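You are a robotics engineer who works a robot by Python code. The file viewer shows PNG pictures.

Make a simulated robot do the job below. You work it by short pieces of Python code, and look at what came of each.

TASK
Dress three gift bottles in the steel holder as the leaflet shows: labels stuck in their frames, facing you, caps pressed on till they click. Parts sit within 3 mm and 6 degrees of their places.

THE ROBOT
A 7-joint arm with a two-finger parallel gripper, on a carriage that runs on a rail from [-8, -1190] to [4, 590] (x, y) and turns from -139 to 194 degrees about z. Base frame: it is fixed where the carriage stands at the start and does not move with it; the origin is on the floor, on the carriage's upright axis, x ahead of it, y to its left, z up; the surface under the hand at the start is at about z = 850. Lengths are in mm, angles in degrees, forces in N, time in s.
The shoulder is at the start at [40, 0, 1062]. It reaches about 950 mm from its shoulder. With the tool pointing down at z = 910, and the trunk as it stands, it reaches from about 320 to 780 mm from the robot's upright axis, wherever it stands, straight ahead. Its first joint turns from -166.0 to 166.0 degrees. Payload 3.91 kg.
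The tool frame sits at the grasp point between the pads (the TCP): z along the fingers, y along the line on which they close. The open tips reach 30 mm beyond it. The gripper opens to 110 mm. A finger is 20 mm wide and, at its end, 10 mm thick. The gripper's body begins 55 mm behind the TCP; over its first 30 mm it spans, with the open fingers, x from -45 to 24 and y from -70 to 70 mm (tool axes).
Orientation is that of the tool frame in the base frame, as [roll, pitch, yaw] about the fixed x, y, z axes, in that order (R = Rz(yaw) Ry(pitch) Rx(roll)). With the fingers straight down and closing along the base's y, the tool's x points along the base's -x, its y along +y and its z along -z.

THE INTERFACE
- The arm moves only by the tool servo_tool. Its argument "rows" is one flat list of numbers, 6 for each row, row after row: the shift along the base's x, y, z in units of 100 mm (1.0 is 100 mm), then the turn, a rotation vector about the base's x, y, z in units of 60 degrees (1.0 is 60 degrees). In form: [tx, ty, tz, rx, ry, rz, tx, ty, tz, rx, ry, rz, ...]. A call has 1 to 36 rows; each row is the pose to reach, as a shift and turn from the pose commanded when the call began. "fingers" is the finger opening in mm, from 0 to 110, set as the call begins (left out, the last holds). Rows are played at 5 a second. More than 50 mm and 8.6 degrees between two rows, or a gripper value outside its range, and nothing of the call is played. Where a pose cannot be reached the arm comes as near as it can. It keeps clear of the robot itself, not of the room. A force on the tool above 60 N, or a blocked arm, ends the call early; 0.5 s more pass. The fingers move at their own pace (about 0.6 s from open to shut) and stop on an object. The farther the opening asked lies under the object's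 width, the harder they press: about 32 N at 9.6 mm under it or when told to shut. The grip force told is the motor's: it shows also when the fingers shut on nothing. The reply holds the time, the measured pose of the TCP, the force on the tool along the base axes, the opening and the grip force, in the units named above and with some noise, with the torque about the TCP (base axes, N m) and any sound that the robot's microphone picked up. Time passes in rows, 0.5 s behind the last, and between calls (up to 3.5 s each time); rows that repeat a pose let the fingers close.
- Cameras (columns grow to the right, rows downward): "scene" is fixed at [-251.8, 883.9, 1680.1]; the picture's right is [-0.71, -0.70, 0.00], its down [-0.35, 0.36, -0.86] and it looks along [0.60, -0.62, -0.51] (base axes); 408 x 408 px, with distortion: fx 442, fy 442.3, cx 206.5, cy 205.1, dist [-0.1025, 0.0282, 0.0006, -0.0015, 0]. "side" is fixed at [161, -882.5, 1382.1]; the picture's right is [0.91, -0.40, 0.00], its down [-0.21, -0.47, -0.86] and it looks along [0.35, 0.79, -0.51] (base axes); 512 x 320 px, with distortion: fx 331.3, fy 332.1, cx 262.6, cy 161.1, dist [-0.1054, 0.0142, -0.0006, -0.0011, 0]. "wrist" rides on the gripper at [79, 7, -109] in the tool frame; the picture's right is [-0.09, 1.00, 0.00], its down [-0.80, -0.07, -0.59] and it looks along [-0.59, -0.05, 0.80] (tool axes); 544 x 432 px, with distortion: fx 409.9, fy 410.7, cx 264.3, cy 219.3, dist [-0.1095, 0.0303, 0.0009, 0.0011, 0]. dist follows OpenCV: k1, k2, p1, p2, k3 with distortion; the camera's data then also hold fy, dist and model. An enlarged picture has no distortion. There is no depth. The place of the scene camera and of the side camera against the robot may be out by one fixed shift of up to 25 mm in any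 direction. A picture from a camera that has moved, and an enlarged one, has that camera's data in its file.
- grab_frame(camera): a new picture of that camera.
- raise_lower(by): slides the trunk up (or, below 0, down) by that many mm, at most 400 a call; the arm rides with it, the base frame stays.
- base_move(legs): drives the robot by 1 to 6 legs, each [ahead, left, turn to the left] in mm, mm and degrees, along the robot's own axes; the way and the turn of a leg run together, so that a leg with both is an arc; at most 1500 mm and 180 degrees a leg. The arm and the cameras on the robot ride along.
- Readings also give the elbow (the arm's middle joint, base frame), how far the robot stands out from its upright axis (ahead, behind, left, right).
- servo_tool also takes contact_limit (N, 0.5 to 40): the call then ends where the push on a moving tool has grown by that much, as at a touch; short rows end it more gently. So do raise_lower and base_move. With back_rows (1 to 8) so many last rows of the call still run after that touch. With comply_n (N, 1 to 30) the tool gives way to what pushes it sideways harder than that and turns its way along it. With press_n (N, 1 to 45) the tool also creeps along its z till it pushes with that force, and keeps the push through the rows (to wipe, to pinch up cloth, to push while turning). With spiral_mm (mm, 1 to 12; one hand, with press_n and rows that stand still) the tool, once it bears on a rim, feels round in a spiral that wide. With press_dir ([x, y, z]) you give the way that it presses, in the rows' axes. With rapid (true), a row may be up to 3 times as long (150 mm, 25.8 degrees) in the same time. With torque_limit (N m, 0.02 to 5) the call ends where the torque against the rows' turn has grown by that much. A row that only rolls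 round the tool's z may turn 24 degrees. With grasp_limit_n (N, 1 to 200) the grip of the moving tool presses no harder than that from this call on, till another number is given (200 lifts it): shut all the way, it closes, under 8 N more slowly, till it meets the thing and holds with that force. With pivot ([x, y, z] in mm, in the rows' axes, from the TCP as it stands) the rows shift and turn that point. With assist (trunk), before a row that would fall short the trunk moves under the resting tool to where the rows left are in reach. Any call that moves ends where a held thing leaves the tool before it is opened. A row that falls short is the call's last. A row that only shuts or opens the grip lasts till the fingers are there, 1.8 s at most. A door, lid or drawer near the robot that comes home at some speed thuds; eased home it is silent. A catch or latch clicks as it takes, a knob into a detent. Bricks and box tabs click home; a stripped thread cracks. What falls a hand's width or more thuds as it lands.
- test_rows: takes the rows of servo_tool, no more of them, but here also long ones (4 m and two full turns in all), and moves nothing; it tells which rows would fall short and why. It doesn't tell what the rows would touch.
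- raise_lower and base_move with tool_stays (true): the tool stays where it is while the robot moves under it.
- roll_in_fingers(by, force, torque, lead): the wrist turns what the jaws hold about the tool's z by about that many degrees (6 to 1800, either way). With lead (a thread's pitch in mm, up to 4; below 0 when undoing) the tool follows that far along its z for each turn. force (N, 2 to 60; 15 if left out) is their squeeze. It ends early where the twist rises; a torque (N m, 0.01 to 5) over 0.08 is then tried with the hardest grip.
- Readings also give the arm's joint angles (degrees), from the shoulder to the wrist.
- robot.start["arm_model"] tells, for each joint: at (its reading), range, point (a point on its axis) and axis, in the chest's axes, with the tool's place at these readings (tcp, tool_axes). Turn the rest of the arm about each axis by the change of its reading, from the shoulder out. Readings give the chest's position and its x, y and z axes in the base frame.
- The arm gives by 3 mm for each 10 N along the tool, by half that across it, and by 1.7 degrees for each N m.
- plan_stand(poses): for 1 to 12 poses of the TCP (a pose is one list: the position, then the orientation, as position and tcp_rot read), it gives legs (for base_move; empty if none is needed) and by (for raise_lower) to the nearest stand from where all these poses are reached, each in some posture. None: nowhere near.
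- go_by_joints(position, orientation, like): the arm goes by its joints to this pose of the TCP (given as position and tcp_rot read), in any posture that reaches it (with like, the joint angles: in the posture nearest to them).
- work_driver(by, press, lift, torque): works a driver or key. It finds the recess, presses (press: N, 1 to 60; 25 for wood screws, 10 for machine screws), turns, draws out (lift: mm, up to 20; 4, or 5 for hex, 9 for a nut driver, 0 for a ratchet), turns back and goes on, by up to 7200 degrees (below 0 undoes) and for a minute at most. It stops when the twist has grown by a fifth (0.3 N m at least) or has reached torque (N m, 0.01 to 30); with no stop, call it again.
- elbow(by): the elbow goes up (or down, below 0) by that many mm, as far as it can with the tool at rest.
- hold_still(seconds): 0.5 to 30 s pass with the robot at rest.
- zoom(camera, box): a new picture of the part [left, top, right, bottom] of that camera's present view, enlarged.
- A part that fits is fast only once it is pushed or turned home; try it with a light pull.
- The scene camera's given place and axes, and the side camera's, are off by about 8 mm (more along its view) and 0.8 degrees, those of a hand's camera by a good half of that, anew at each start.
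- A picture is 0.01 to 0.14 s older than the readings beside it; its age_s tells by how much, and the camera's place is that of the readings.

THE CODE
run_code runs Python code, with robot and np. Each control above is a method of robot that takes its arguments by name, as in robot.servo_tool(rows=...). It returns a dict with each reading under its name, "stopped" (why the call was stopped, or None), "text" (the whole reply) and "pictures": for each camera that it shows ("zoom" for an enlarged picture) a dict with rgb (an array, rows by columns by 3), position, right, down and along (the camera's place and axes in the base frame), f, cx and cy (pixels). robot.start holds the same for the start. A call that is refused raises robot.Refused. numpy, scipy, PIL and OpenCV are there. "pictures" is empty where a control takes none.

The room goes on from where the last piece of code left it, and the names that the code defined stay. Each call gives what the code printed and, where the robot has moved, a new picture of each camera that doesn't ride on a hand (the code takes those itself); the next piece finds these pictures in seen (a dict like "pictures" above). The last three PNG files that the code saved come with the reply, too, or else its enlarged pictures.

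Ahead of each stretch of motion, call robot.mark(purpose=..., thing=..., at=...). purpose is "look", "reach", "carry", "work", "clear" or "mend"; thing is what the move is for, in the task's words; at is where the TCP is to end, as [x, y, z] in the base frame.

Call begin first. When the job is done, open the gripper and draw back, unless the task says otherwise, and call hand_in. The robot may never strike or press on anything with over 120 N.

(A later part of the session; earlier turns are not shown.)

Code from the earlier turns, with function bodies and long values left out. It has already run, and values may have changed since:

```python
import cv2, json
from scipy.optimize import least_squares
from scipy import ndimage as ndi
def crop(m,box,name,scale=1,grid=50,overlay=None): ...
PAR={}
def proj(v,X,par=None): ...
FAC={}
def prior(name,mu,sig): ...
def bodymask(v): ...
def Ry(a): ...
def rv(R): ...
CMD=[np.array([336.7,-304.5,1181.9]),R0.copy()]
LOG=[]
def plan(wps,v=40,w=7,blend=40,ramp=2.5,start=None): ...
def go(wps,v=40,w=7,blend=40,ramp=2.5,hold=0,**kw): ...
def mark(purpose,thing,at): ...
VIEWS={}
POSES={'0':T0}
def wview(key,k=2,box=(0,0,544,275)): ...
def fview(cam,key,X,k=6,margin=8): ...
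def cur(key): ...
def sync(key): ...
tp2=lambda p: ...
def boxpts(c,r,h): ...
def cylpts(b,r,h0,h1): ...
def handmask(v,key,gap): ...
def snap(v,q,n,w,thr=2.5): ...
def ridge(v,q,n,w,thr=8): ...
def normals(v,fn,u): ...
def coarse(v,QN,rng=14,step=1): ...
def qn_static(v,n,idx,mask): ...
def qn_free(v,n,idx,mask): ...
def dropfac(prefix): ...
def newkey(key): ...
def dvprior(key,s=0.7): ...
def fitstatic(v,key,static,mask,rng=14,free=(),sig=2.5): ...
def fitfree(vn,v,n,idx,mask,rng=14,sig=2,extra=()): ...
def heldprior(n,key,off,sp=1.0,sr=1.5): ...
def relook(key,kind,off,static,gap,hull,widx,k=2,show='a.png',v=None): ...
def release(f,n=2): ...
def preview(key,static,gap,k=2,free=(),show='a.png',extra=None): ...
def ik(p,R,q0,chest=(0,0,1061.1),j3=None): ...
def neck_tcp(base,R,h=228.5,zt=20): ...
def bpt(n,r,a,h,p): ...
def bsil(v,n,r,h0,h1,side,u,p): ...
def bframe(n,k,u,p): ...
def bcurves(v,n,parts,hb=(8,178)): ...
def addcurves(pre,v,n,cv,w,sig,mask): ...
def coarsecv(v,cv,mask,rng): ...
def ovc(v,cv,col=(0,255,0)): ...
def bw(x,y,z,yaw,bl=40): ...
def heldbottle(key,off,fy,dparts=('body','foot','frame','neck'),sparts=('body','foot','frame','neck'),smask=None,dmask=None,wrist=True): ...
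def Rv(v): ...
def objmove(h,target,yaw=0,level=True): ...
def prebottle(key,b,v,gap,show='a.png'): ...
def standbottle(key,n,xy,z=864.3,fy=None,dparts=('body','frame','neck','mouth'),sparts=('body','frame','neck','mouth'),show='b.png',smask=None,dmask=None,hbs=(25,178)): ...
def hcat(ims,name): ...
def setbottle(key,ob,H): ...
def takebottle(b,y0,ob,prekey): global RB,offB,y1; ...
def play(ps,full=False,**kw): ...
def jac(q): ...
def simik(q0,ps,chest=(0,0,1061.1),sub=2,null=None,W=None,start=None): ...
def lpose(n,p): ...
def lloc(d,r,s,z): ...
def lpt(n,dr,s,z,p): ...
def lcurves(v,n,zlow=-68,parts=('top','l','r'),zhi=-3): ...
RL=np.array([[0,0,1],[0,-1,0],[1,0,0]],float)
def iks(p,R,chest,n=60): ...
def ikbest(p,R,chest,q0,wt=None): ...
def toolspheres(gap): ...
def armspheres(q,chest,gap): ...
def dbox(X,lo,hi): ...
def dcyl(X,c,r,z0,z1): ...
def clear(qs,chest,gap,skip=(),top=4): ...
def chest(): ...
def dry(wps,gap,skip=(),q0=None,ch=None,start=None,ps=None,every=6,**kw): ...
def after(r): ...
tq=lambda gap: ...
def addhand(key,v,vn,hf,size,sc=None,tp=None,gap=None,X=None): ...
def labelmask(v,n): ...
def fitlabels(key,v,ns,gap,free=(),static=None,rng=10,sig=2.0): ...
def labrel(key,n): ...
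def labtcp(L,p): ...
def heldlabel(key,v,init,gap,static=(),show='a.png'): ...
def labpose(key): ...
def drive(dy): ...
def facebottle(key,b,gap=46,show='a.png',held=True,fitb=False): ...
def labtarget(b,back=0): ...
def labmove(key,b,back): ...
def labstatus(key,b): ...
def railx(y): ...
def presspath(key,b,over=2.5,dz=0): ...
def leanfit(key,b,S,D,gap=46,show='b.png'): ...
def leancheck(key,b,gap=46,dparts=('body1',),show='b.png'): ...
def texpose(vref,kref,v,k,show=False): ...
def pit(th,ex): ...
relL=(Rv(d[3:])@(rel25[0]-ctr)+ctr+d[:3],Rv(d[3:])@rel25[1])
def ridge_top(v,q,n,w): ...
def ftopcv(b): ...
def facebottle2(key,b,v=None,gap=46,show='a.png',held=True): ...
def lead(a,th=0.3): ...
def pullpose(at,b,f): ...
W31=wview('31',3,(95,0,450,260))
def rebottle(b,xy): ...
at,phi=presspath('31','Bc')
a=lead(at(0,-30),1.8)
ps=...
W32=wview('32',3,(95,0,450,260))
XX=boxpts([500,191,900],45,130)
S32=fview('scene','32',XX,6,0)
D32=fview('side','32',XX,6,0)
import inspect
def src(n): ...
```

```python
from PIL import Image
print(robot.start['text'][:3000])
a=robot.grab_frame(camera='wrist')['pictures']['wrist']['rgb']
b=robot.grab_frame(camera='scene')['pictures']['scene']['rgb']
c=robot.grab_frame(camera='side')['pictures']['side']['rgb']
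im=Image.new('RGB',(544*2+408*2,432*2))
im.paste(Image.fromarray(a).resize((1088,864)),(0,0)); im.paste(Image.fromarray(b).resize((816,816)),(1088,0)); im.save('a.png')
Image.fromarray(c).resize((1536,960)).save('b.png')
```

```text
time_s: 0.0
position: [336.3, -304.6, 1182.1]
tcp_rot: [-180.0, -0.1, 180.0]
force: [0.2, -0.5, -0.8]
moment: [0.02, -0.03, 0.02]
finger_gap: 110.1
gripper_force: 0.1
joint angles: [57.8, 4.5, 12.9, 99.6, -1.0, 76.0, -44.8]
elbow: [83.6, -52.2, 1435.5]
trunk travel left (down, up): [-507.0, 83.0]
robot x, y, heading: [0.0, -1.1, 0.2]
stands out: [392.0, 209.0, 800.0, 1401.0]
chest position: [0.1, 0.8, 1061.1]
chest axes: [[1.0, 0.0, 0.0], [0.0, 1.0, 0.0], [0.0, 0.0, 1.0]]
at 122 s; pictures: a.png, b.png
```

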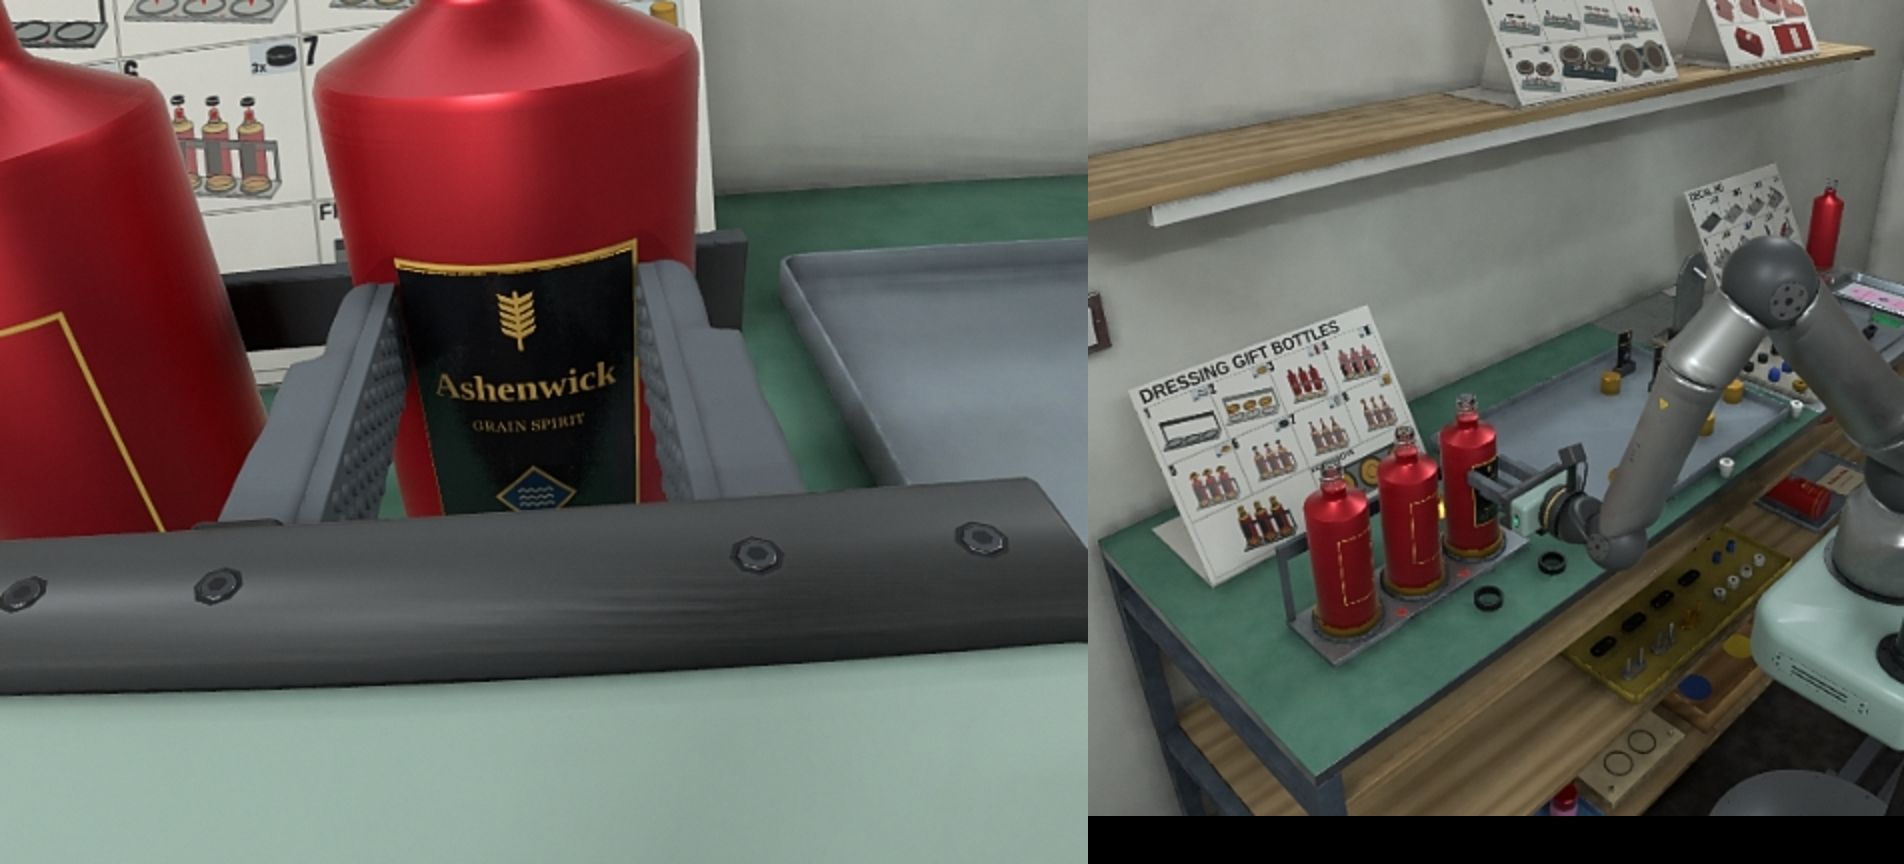

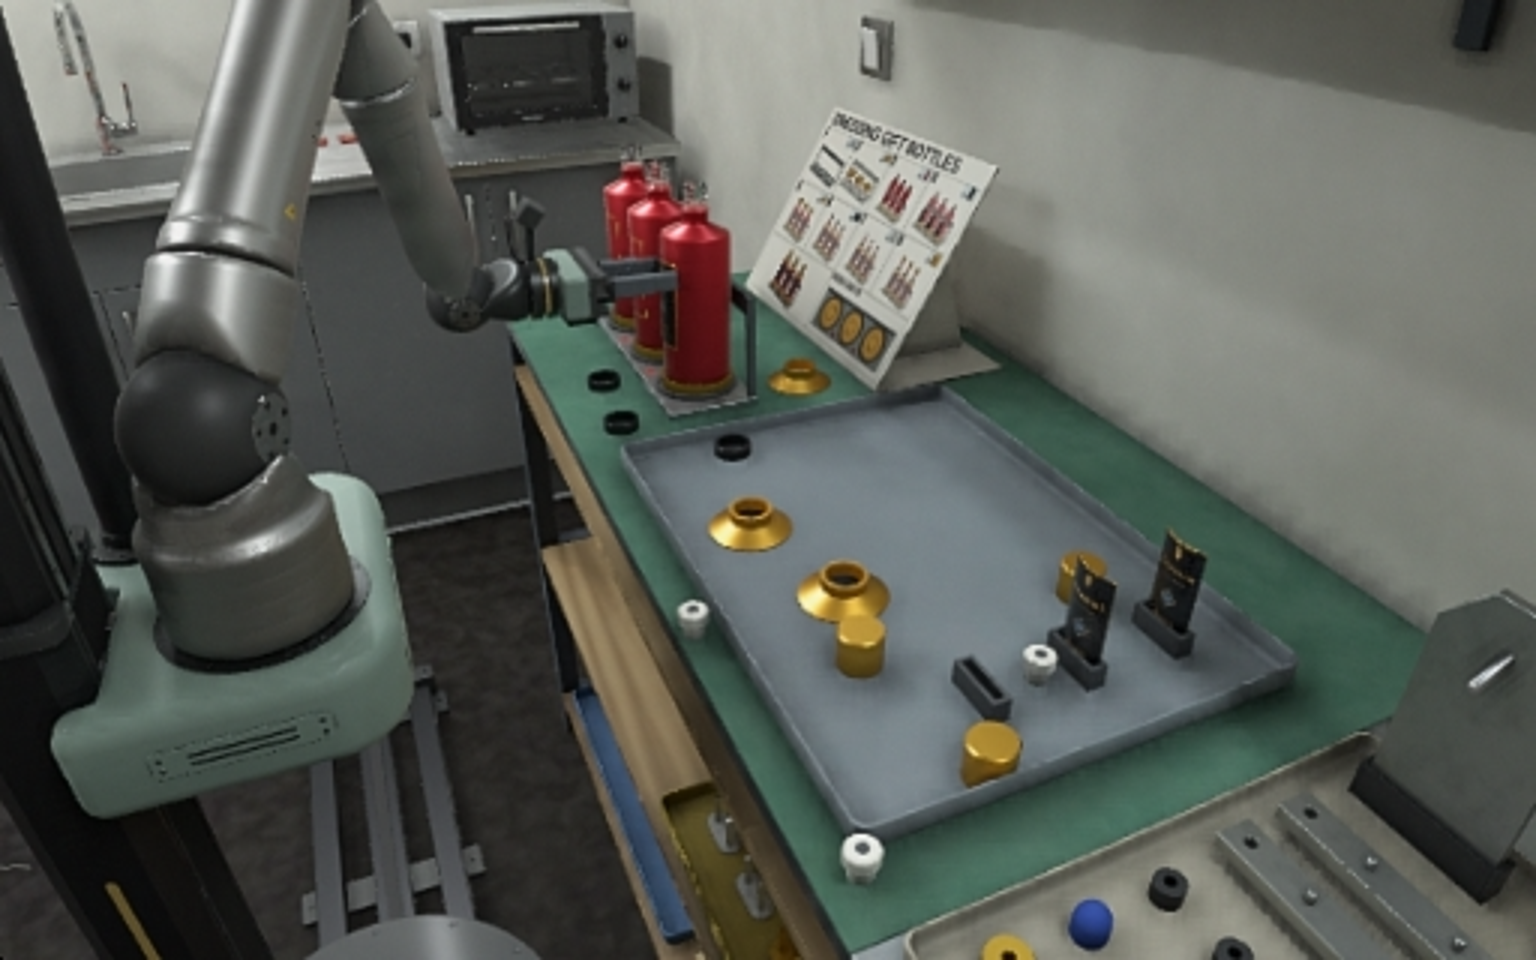

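```python
print(CMD[0],phi, lead(at(phi,5.6),1.8)[0])
ps=[lead(a,1.8) for a in [at(phi,3),at(phi,1),at(phi/2,.3),at(0,0),pullpose(at,'Bc',.4),pullpose(at,'Bc',.8),pullpose(at,'Bc',1.0)]]
ps+= [ps[-1]]*3
print(np.array([p for p,R in ps]))
mark('work','light pull on the label',ps[-1][0])
r=play(ps)
print(r['text'])
v=wview('33',3,(95,0,450,260))
print(texpose(VIEWS['W25'],'25',v,'33'))
crop(v,[0,0,3000,3000],'a.png',1.2,100)
leancheck('33','Bc')
```

```text
[ 469.16  192.24 1007.21] 1.4535023635805067 [ 469.16  192.24 1007.21]
[[ 466.56  192.27 1007.2 ]
 [ 464.56  192.3  1007.19]
 [ 462.07  192.31 1005.93]
 [ 459.99  192.32 1004.64]
 [ 459.02  192.32 1004.46]
 [ 458.05  192.32 1004.29]
 [ 457.56  192.32 1004.19]
 [ 457.56  192.32 1004.19]
 [ 457.56  192.32 1004.19]
 [ 457.56  192.32 1004.19]]
t 124.7 pos [ 457.   192.3 1004.6] err [-0.56 -0.02  0.41] [ 0.03 -0.24 -0.1 ] F [-0.1, 0.3, -0.6] M [-0.03, -0.02, -0.01] gap 45.4 grip 6.2 q [-62, 38, -5, 126, -120, 80, -12] stop None
   extra {'mean force': [-0.06, 0.24, -0.23], "joints allow a turn about the tool's z of": [210.0, -170.0]}
time_s: 124.7
position: [457.0, 192.3, 1004.6]
tcp_rot: [-2.6, -88.9, -178.3]
force: [-0.1, 0.3, -0.6]
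mean force: [-0.06, 0.24, -0.23]
moment: [-0.03, -0.02, -0.01]
finger_gap: 45.4
gripper_force: 6.2
joint angles: [-61.9, 38.3, -5.3, 126.4, -119.9, 80.3, -11.6]
elbow: [167.1, 94.9, 1339.6]
joints allow a turn about the tool's z of: [210.0, -170.0]
trunk travel left (down, up): [-507.0, 83.0]
robot x, y, heading: [-1.5, -140.7, -0.1]
stands out: [491.0, 209.0, 939.0, 1263.0]
chest position: [-1.5, -138.2, 1062.1]
chest axes: [[1.0, 0.0016, 0.0], [-0.0016, 1.0, 0.0], [0.0, 0.0, 1.0]]
(array([-0.08, -0.  ,  0.79,  0.15, -0.47, -0.16]), np.float32(0.008613894))
Bc33 [522.8  191.31 864.65  -0.02   0.12] was [523.24 191.5  865.33  -0.     0.  ]
at 125 s; pictures: scene, side, a.png, b.png
```

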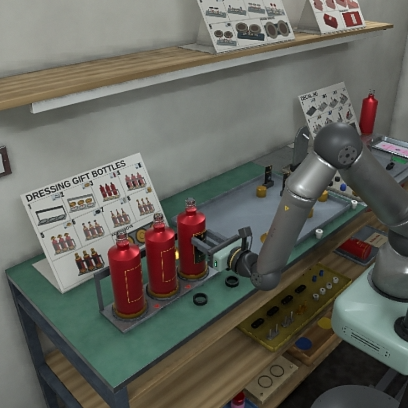

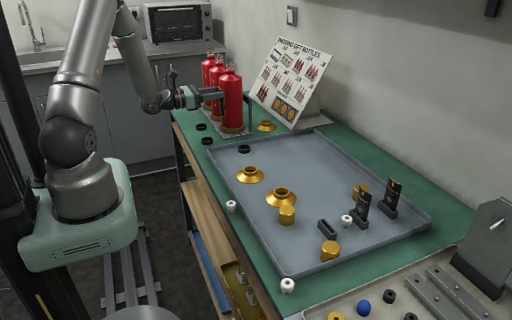

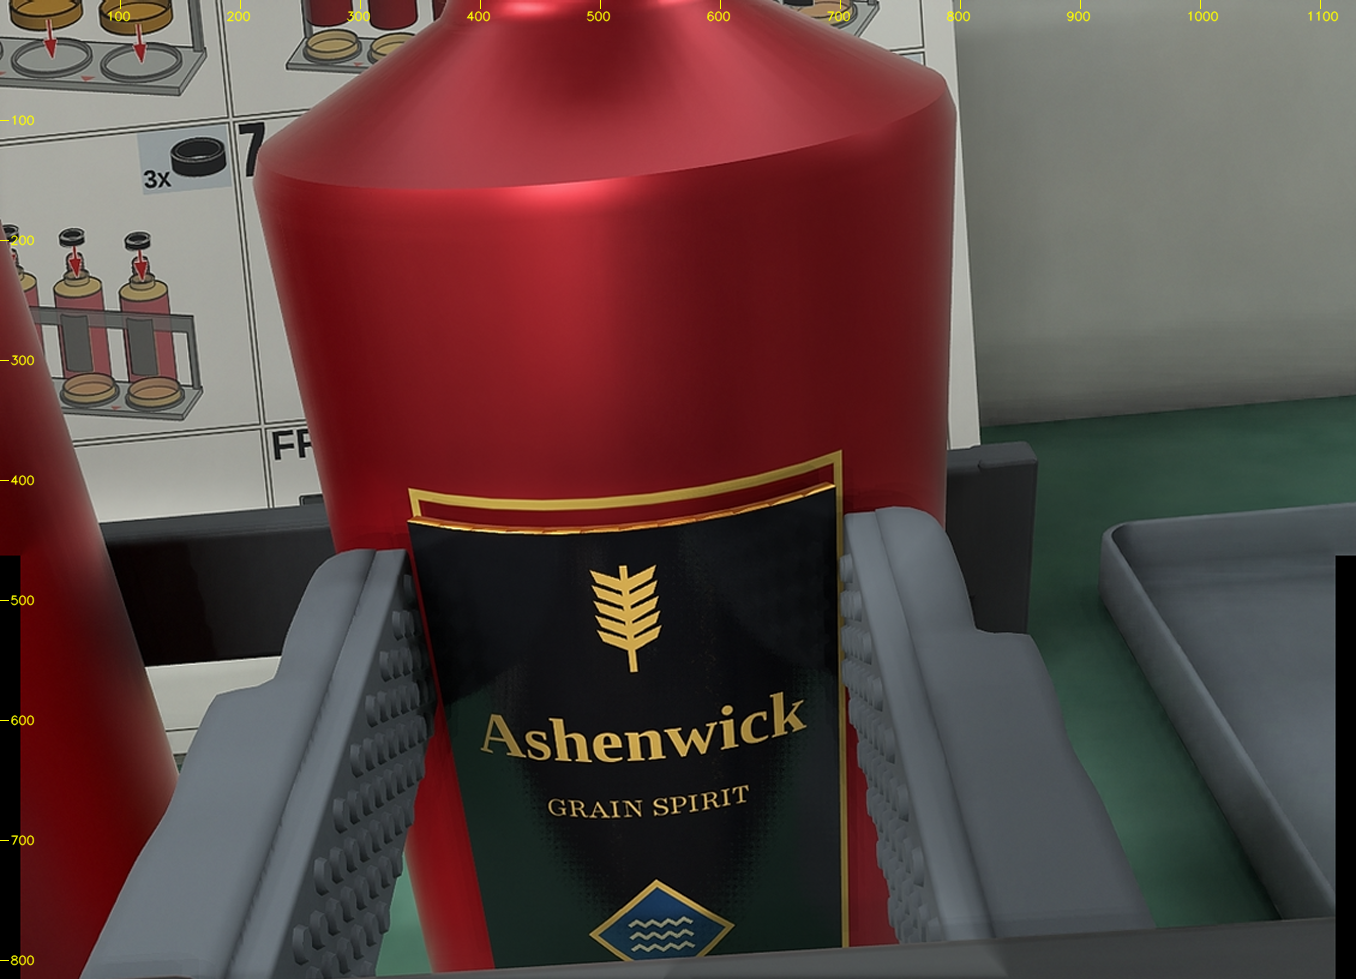

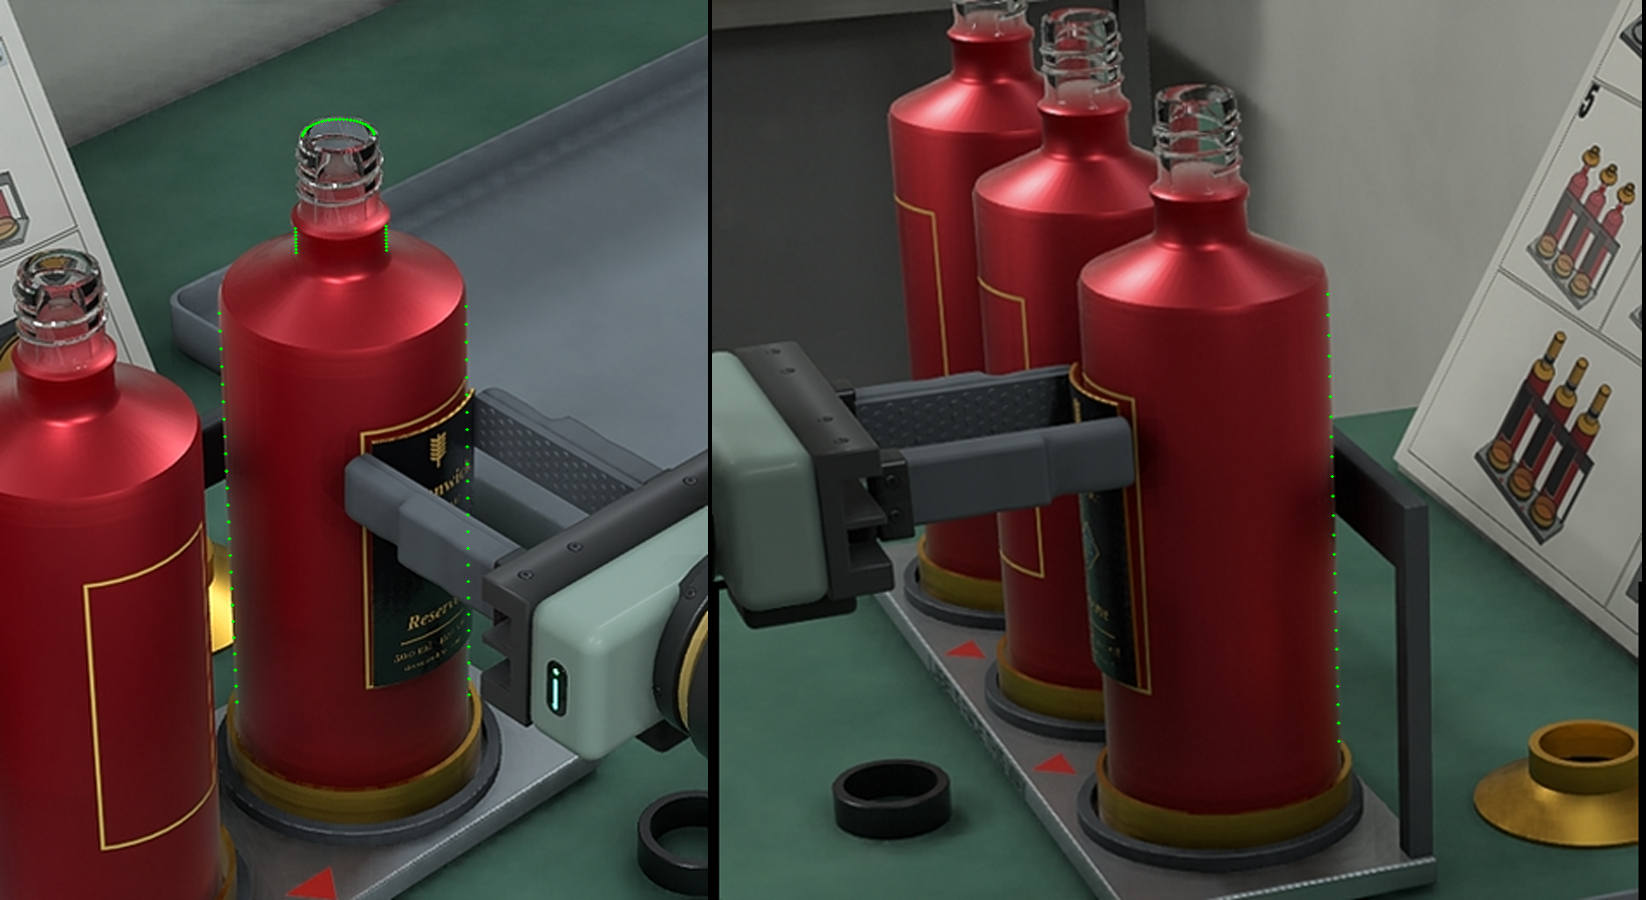

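```python
print([k for k in VIEWS if k.startswith('W')][-14:])
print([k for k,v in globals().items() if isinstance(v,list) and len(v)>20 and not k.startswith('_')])
for k in ['25','26','27','28','29','30','31','32','33']:
    if 'W'+k in VIEWS:
        v=VIEWS['W'+k]
        try: t=texpose(VIEWS['W25'],'25',v,k)
        except Exception as e: t=e
        print(k,v['rgb'].shape,round(v['f']),cur(k)[0],rv(cur(k)[1]@RL.T),t)
print(PAR['dL'],PAR['dF'])
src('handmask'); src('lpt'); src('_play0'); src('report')
```

```text
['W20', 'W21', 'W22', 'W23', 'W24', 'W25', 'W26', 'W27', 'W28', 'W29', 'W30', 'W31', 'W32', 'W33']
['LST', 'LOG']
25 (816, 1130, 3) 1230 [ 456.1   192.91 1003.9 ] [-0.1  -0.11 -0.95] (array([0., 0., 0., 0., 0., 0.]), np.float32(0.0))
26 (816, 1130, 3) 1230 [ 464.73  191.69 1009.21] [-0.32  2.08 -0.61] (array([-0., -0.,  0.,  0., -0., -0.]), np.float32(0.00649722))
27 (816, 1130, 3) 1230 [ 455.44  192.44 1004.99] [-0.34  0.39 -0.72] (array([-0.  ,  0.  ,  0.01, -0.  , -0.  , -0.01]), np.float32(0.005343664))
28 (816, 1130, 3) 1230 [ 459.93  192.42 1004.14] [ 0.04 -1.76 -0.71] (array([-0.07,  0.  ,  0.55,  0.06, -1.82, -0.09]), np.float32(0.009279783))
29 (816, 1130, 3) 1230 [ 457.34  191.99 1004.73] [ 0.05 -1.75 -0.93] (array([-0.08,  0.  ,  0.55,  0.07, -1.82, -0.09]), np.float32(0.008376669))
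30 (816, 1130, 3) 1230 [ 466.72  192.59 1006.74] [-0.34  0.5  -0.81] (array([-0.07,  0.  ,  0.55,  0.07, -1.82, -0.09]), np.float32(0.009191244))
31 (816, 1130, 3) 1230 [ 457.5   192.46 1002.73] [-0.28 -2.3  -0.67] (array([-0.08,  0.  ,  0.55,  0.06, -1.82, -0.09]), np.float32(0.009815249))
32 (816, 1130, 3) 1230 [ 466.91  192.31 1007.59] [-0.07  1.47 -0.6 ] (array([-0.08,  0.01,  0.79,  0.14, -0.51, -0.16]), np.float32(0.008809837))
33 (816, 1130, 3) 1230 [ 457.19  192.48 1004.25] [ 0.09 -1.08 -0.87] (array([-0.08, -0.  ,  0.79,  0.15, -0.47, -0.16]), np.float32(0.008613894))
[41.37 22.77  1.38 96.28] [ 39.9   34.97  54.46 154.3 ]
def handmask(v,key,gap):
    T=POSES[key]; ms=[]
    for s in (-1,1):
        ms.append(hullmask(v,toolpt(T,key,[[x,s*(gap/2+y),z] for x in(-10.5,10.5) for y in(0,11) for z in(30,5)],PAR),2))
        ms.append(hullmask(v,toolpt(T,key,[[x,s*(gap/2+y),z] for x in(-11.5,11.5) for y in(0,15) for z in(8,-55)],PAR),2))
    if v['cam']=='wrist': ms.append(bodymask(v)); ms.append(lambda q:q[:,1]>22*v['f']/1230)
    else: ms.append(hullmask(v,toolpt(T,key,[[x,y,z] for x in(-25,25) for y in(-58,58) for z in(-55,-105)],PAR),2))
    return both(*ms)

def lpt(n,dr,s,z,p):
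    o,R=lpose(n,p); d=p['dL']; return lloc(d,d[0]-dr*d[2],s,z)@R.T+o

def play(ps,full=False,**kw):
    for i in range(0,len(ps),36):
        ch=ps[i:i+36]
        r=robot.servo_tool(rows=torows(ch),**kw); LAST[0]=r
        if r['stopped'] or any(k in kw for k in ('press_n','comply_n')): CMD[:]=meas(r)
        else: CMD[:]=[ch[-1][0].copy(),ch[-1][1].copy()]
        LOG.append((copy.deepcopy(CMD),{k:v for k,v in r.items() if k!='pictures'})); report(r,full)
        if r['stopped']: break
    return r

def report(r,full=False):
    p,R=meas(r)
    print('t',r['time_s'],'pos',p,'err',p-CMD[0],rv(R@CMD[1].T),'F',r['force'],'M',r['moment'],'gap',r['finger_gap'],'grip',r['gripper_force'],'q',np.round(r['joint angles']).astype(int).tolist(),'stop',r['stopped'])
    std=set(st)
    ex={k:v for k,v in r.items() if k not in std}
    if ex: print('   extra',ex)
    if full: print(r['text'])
at 125 s; pictures: none, as the robot has not moved
```

```python
for c,r in LOG[-14:]:
    print(r['time_s'],'cmd',c[0],rv(c[1]@RL.T),'pos',r['position'],'F',r.get('mean force',r['force']),'M',r['moment'],'gap',r['finger_gap'],r['gripper_force'],r['stopped'])
# finger spreading from pictures
def fshift(k,kref='25'):
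    out=[]
    vr=VIEWS['W'+kref]; v=VIEWS['W'+k]; T0=POSES[kref]; T1=POSES[k]
    for s in (1,-1):
        a,b=np.meshgrid(np.linspace(-8,8,60),np.linspace(-5,22,100))
        Xt=np.c_[a.ravel(),np.full(a.size,s*22.7),b.ravel()]
        Xt2=np.array([[10,s*(22.7+y),z] for y in np.linspace(0.3,8,40) for z in np.linspace(5,27,60)])
        Xt=np.vstack([Xt,Xt2])
        c0=cur(kref); c1=cur(k)
        q0=proj(vr,Xt@c0[1].T+c0[0]); ok=bodymask(vr)(q0+[0,10]); Xt=Xt[ok]; q0=q0[ok]
        def G(v):
            g=v['rgb'].astype(np.float32).mean(2); g=cv2.GaussianBlur(g,(0,0),1.2); return g/cv2.GaussianBlur(g,(0,0),10)
        g0=ndi.map_coordinates(G(vr),[q0[:,1],q0[:,0]],order=1); g1=G(v)
        def f(a):
            q=proj(v,(Xt+[0,a[0],a[1]])@c1[1].T+c1[0]); return ndi.map_coordinates(g1,[q[:,1],q[:,0]],order=1)-g0
        s_=least_squares(f,np.zeros(2),jac=lambda a:np.stack([(f(a+np.eye(2)[i]*.02)-f(a-np.eye(2)[i]*.02))/.04 for i in range(2)],1),loss='soft_l1',f_scale=.03)
        out.append(s_.x)
    return out
for k in ['26','27','28','29','30','31','32','33']: print(k,[np.round(x,3).tolist() for x in fshift(k)])
ims=[crop(VIEWS['W'+k],[280,380,800,640],None,1.8,0) for k in ['26','28','30','32']]
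Image.fromarray(np.vstack([np.hstack(ims[:2]),np.hstack(ims[2:])])).save('a.png')
```

```text
95.1 cmd [ 508.52 -413.92  936.45] [-0.   -0.15 -0.3 ] pos [509.4, -412.8, 937.0] F [-1.0, 0.3, -0.9] M [-0.02, 0.02, -0.01] gap 52.0 0.0 None
96.3 cmd [ 508.52 -413.92  936.45] [-0.   -0.15 -0.3 ] pos [509.3, -412.8, 937.0] F [-0.1, 0.0, 0.23] M [0.01, 0.02, 0.0] gap 45.5 7.7 None
99.0 cmd [ 425.   -413.48 1003.4 ] [ 0.   -0.15 -0.3 ] pos [423.8, -412.6, 1002.9] F [0.9, 0.1, -0.1] M [0.01, -0.02, 0.04] gap 45.5 7.4 None
104.2 cmd [ 455.41  192.31 1004.54] [-0.19 -0.02 -0.71] pos [456.4, 192.2, 1004.6] F [0.5, 0.3, -0.8] M [0.02, 0.02, -0.01] gap 45.5 7.8 None
106.1 cmd [ 467.38  192.31 1008.2 ] [-0.26  2.3  -0.59] pos [464.8, 192.7, 1009.7] F [-4.49, 0.58, 0.78] M [0.01, -0.04, 0.04] gap 45.5 8.4 None
107.5 cmd [ 469.77  192.28 1008.1 ] [-0.26  2.3  -0.59] pos [465.0, 193.1, 1009.8] F [-12.31, -0.95, 0.95] M [0.02, -0.05, -0.04] gap 45.5 7.6 None
109.4 cmd [ 456.48  192.36 1004.54] [-0.25  0.11 -0.59] pos [455.6, 192.5, 1005.6] F [0.25, 0.0, 0.04] M [-0.03, -0.01, -0.02] gap 45.6 7.4 None
111.2 cmd [ 460.12  192.27 1003.85] [-0.07 -1.59 -0.58] pos [460.2, 192.3, 1004.8] F [-1.61, -0.29, 0.43] M [0.01, 0.02, 0.01] gap 45.7 7.7 None
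112.5 cmd [ 457.42  192.27 1003.85] [-0.07 -1.59 -0.58] pos [457.4, 193.1, 1005.6] F [0.14, -0.08, -0.22] M [0.01, 0.02, 0.0] gap 45.5 7.4 None
115.1 cmd [ 468.68  192.32 1007.03] [-0.2   0.48 -0.56] pos [465.0, 192.8, 1006.4] F [-11.23, -0.14, 0.47] M [0.0, 0.08, -0.06] gap 45.8 7.5 None
117.2 cmd [ 457.27  192.37 1003.5 ] [-0.19 -2.15 -0.56] pos [456.8, 193.0, 1002.0] F [-0.24, -0.12, -0.25] M [-0.01, 0.01, 0.01] gap 45.4 8.2 None
118.5 cmd [ 430.01  192.73 1003.77] [-0.    0.14 -0.79] pos [428.7, 192.6, 1004.9] F [0.1, 0.6, -0.2] M [0.03, 0.03, 0.04] gap 45.4 7.6 None
122.4 cmd [ 469.16  192.24 1007.21] [-0.01  1.59 -0.79] pos [464.4, 192.1, 1008.4] F [-11.47, 0.14, -0.02] M [0.01, -0.03, -0.1] gap 45.6 6.5 None
124.7 cmd [ 457.56  192.32 1004.19] [ 0.01 -0.86 -0.79] pos [457.0, 192.3, 1004.6] F [-0.06, 0.24, -0.23] M [-0.03, -0.02, -0.01] gap 45.4 6.2 None
26 [[0.003, -0.014], [-0.017, -0.011]]
27 [[-0.014, -0.01], [-0.003, 0.01]]
28 [[0.073, 0.073], [-0.047, -0.004]]
29 [[-0.023, -0.003], [-0.0, 0.012]]
30 [[0.053, 0.024], [-0.024, -0.006]]
31 [[0.011, 0.038], [0.001, 0.018]]
32 [[0.081, 0.027], [-0.059, -0.012]]
33 [[0.046, 0.055], [-0.04, 0.013]]
at 125 s; pictures: a.png
```

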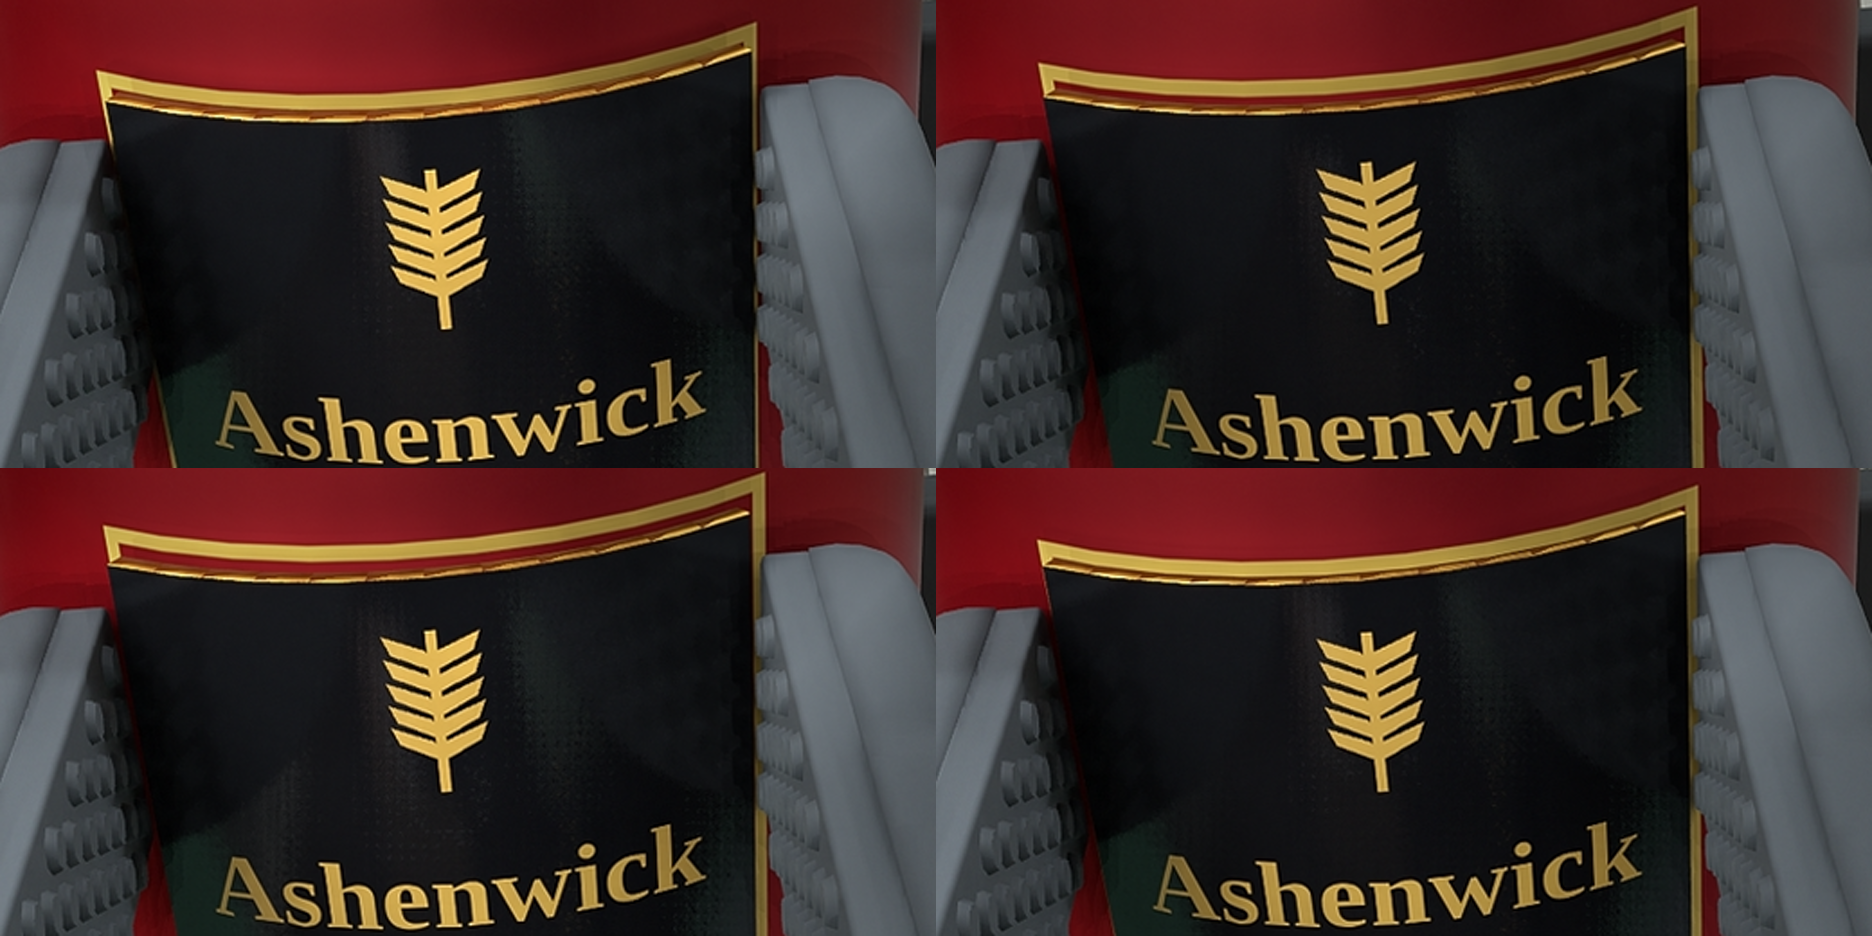

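```python
print(relL[0],rv(relL[1]@np.linalg.inv(RL.T)) if False else rv(RL@relL[1]))
o,R=lpose('Lh25',PAR); c=cur('25'); rel25=((o-c[0])@c[1],c[1].T@R); print(rel25[0],rv(RL@rel25[1]))
def updrel(rel,t):
    ctr=np.array([0,0,28.2]); Q=Rv(t[3:]); return (Q@(rel[0]-ctr)+ctr+t[:3],Q@rel[1])
t33,_=texpose(VIEWS['W25'],'25',VIEWS['W33'],'33')
relL=updrel(rel25,t33); print(relL[0],rv(RL@relL[1]))
print([k for k in PAR if k.startswith('x_B')],[k for k in VIEWS if k[0] in 'SD'][-12:])
for k in PAR:
    if k.startswith('x_Bc'): print(k,PAR[k])
facebottle2('33','Bc',VIEWS['W33'])
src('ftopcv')
```

```text
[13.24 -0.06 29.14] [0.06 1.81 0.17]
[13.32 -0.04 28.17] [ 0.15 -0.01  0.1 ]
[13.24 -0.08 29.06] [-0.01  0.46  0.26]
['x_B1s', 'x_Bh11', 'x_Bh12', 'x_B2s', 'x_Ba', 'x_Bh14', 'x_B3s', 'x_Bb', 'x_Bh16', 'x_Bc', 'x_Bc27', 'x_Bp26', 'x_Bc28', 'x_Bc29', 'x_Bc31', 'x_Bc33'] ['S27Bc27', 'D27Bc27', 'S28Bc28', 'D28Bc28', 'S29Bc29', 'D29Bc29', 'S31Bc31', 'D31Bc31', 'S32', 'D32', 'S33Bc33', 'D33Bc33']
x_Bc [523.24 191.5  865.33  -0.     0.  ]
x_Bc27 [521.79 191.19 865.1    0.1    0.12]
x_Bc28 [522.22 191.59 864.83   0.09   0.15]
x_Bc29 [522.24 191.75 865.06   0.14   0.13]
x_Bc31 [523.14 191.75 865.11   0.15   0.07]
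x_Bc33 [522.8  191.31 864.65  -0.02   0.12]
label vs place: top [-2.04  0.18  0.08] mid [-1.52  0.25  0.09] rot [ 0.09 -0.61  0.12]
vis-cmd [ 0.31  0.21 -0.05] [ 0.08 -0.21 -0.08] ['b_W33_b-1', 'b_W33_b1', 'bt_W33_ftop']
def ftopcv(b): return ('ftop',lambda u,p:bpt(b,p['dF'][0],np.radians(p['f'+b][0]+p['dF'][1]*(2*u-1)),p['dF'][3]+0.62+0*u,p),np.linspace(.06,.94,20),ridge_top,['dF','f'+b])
at 125 s; pictures: a.png
```

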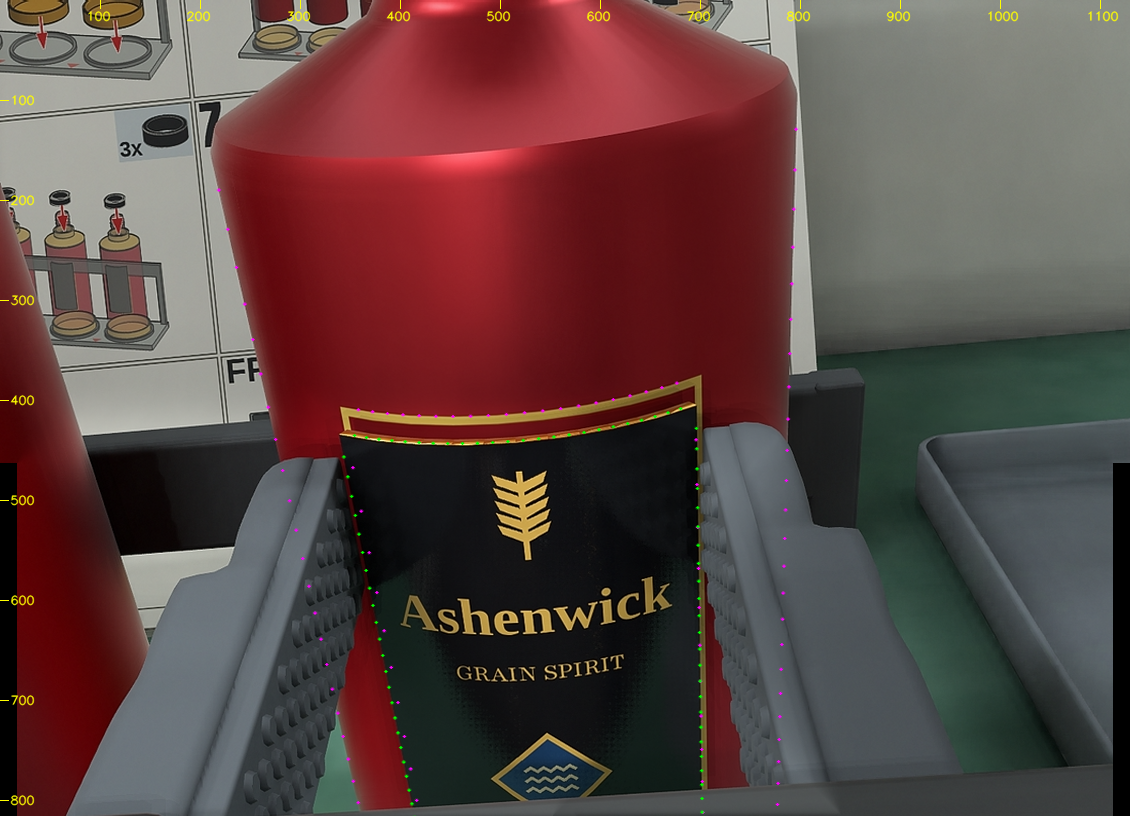

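```python
X=np.array([[488,191.5+s*30,z] for s in(-1,1) for z in(908,1030)],float)
rows=[]
for ks in (['S28Bc28','S29Bc29','S32','S33Bc33'],['D28Bc28','D29Bc29','D32','D33Bc33']):
    ims=[]
    for k in ks:
        v=VIEWS[k]; q=proj(v,X); c=q.mean(0); h=(q[:,1].max()-q[:,1].min())*0.55
        im=crop(v,[c[0]-h*.52,c[1]-h,c[0]+h*.52,c[1]+h],None,900/(2*h),0); ims.append(cv2.resize(im,(468,900)))
    rows.append(np.hstack(ims))
Image.fromarray(rows[0]).save('a.png'); Image.fromarray(rows[1]).save('b.png')
```

```text
at 125 s; pictures: a.png, b.png
```

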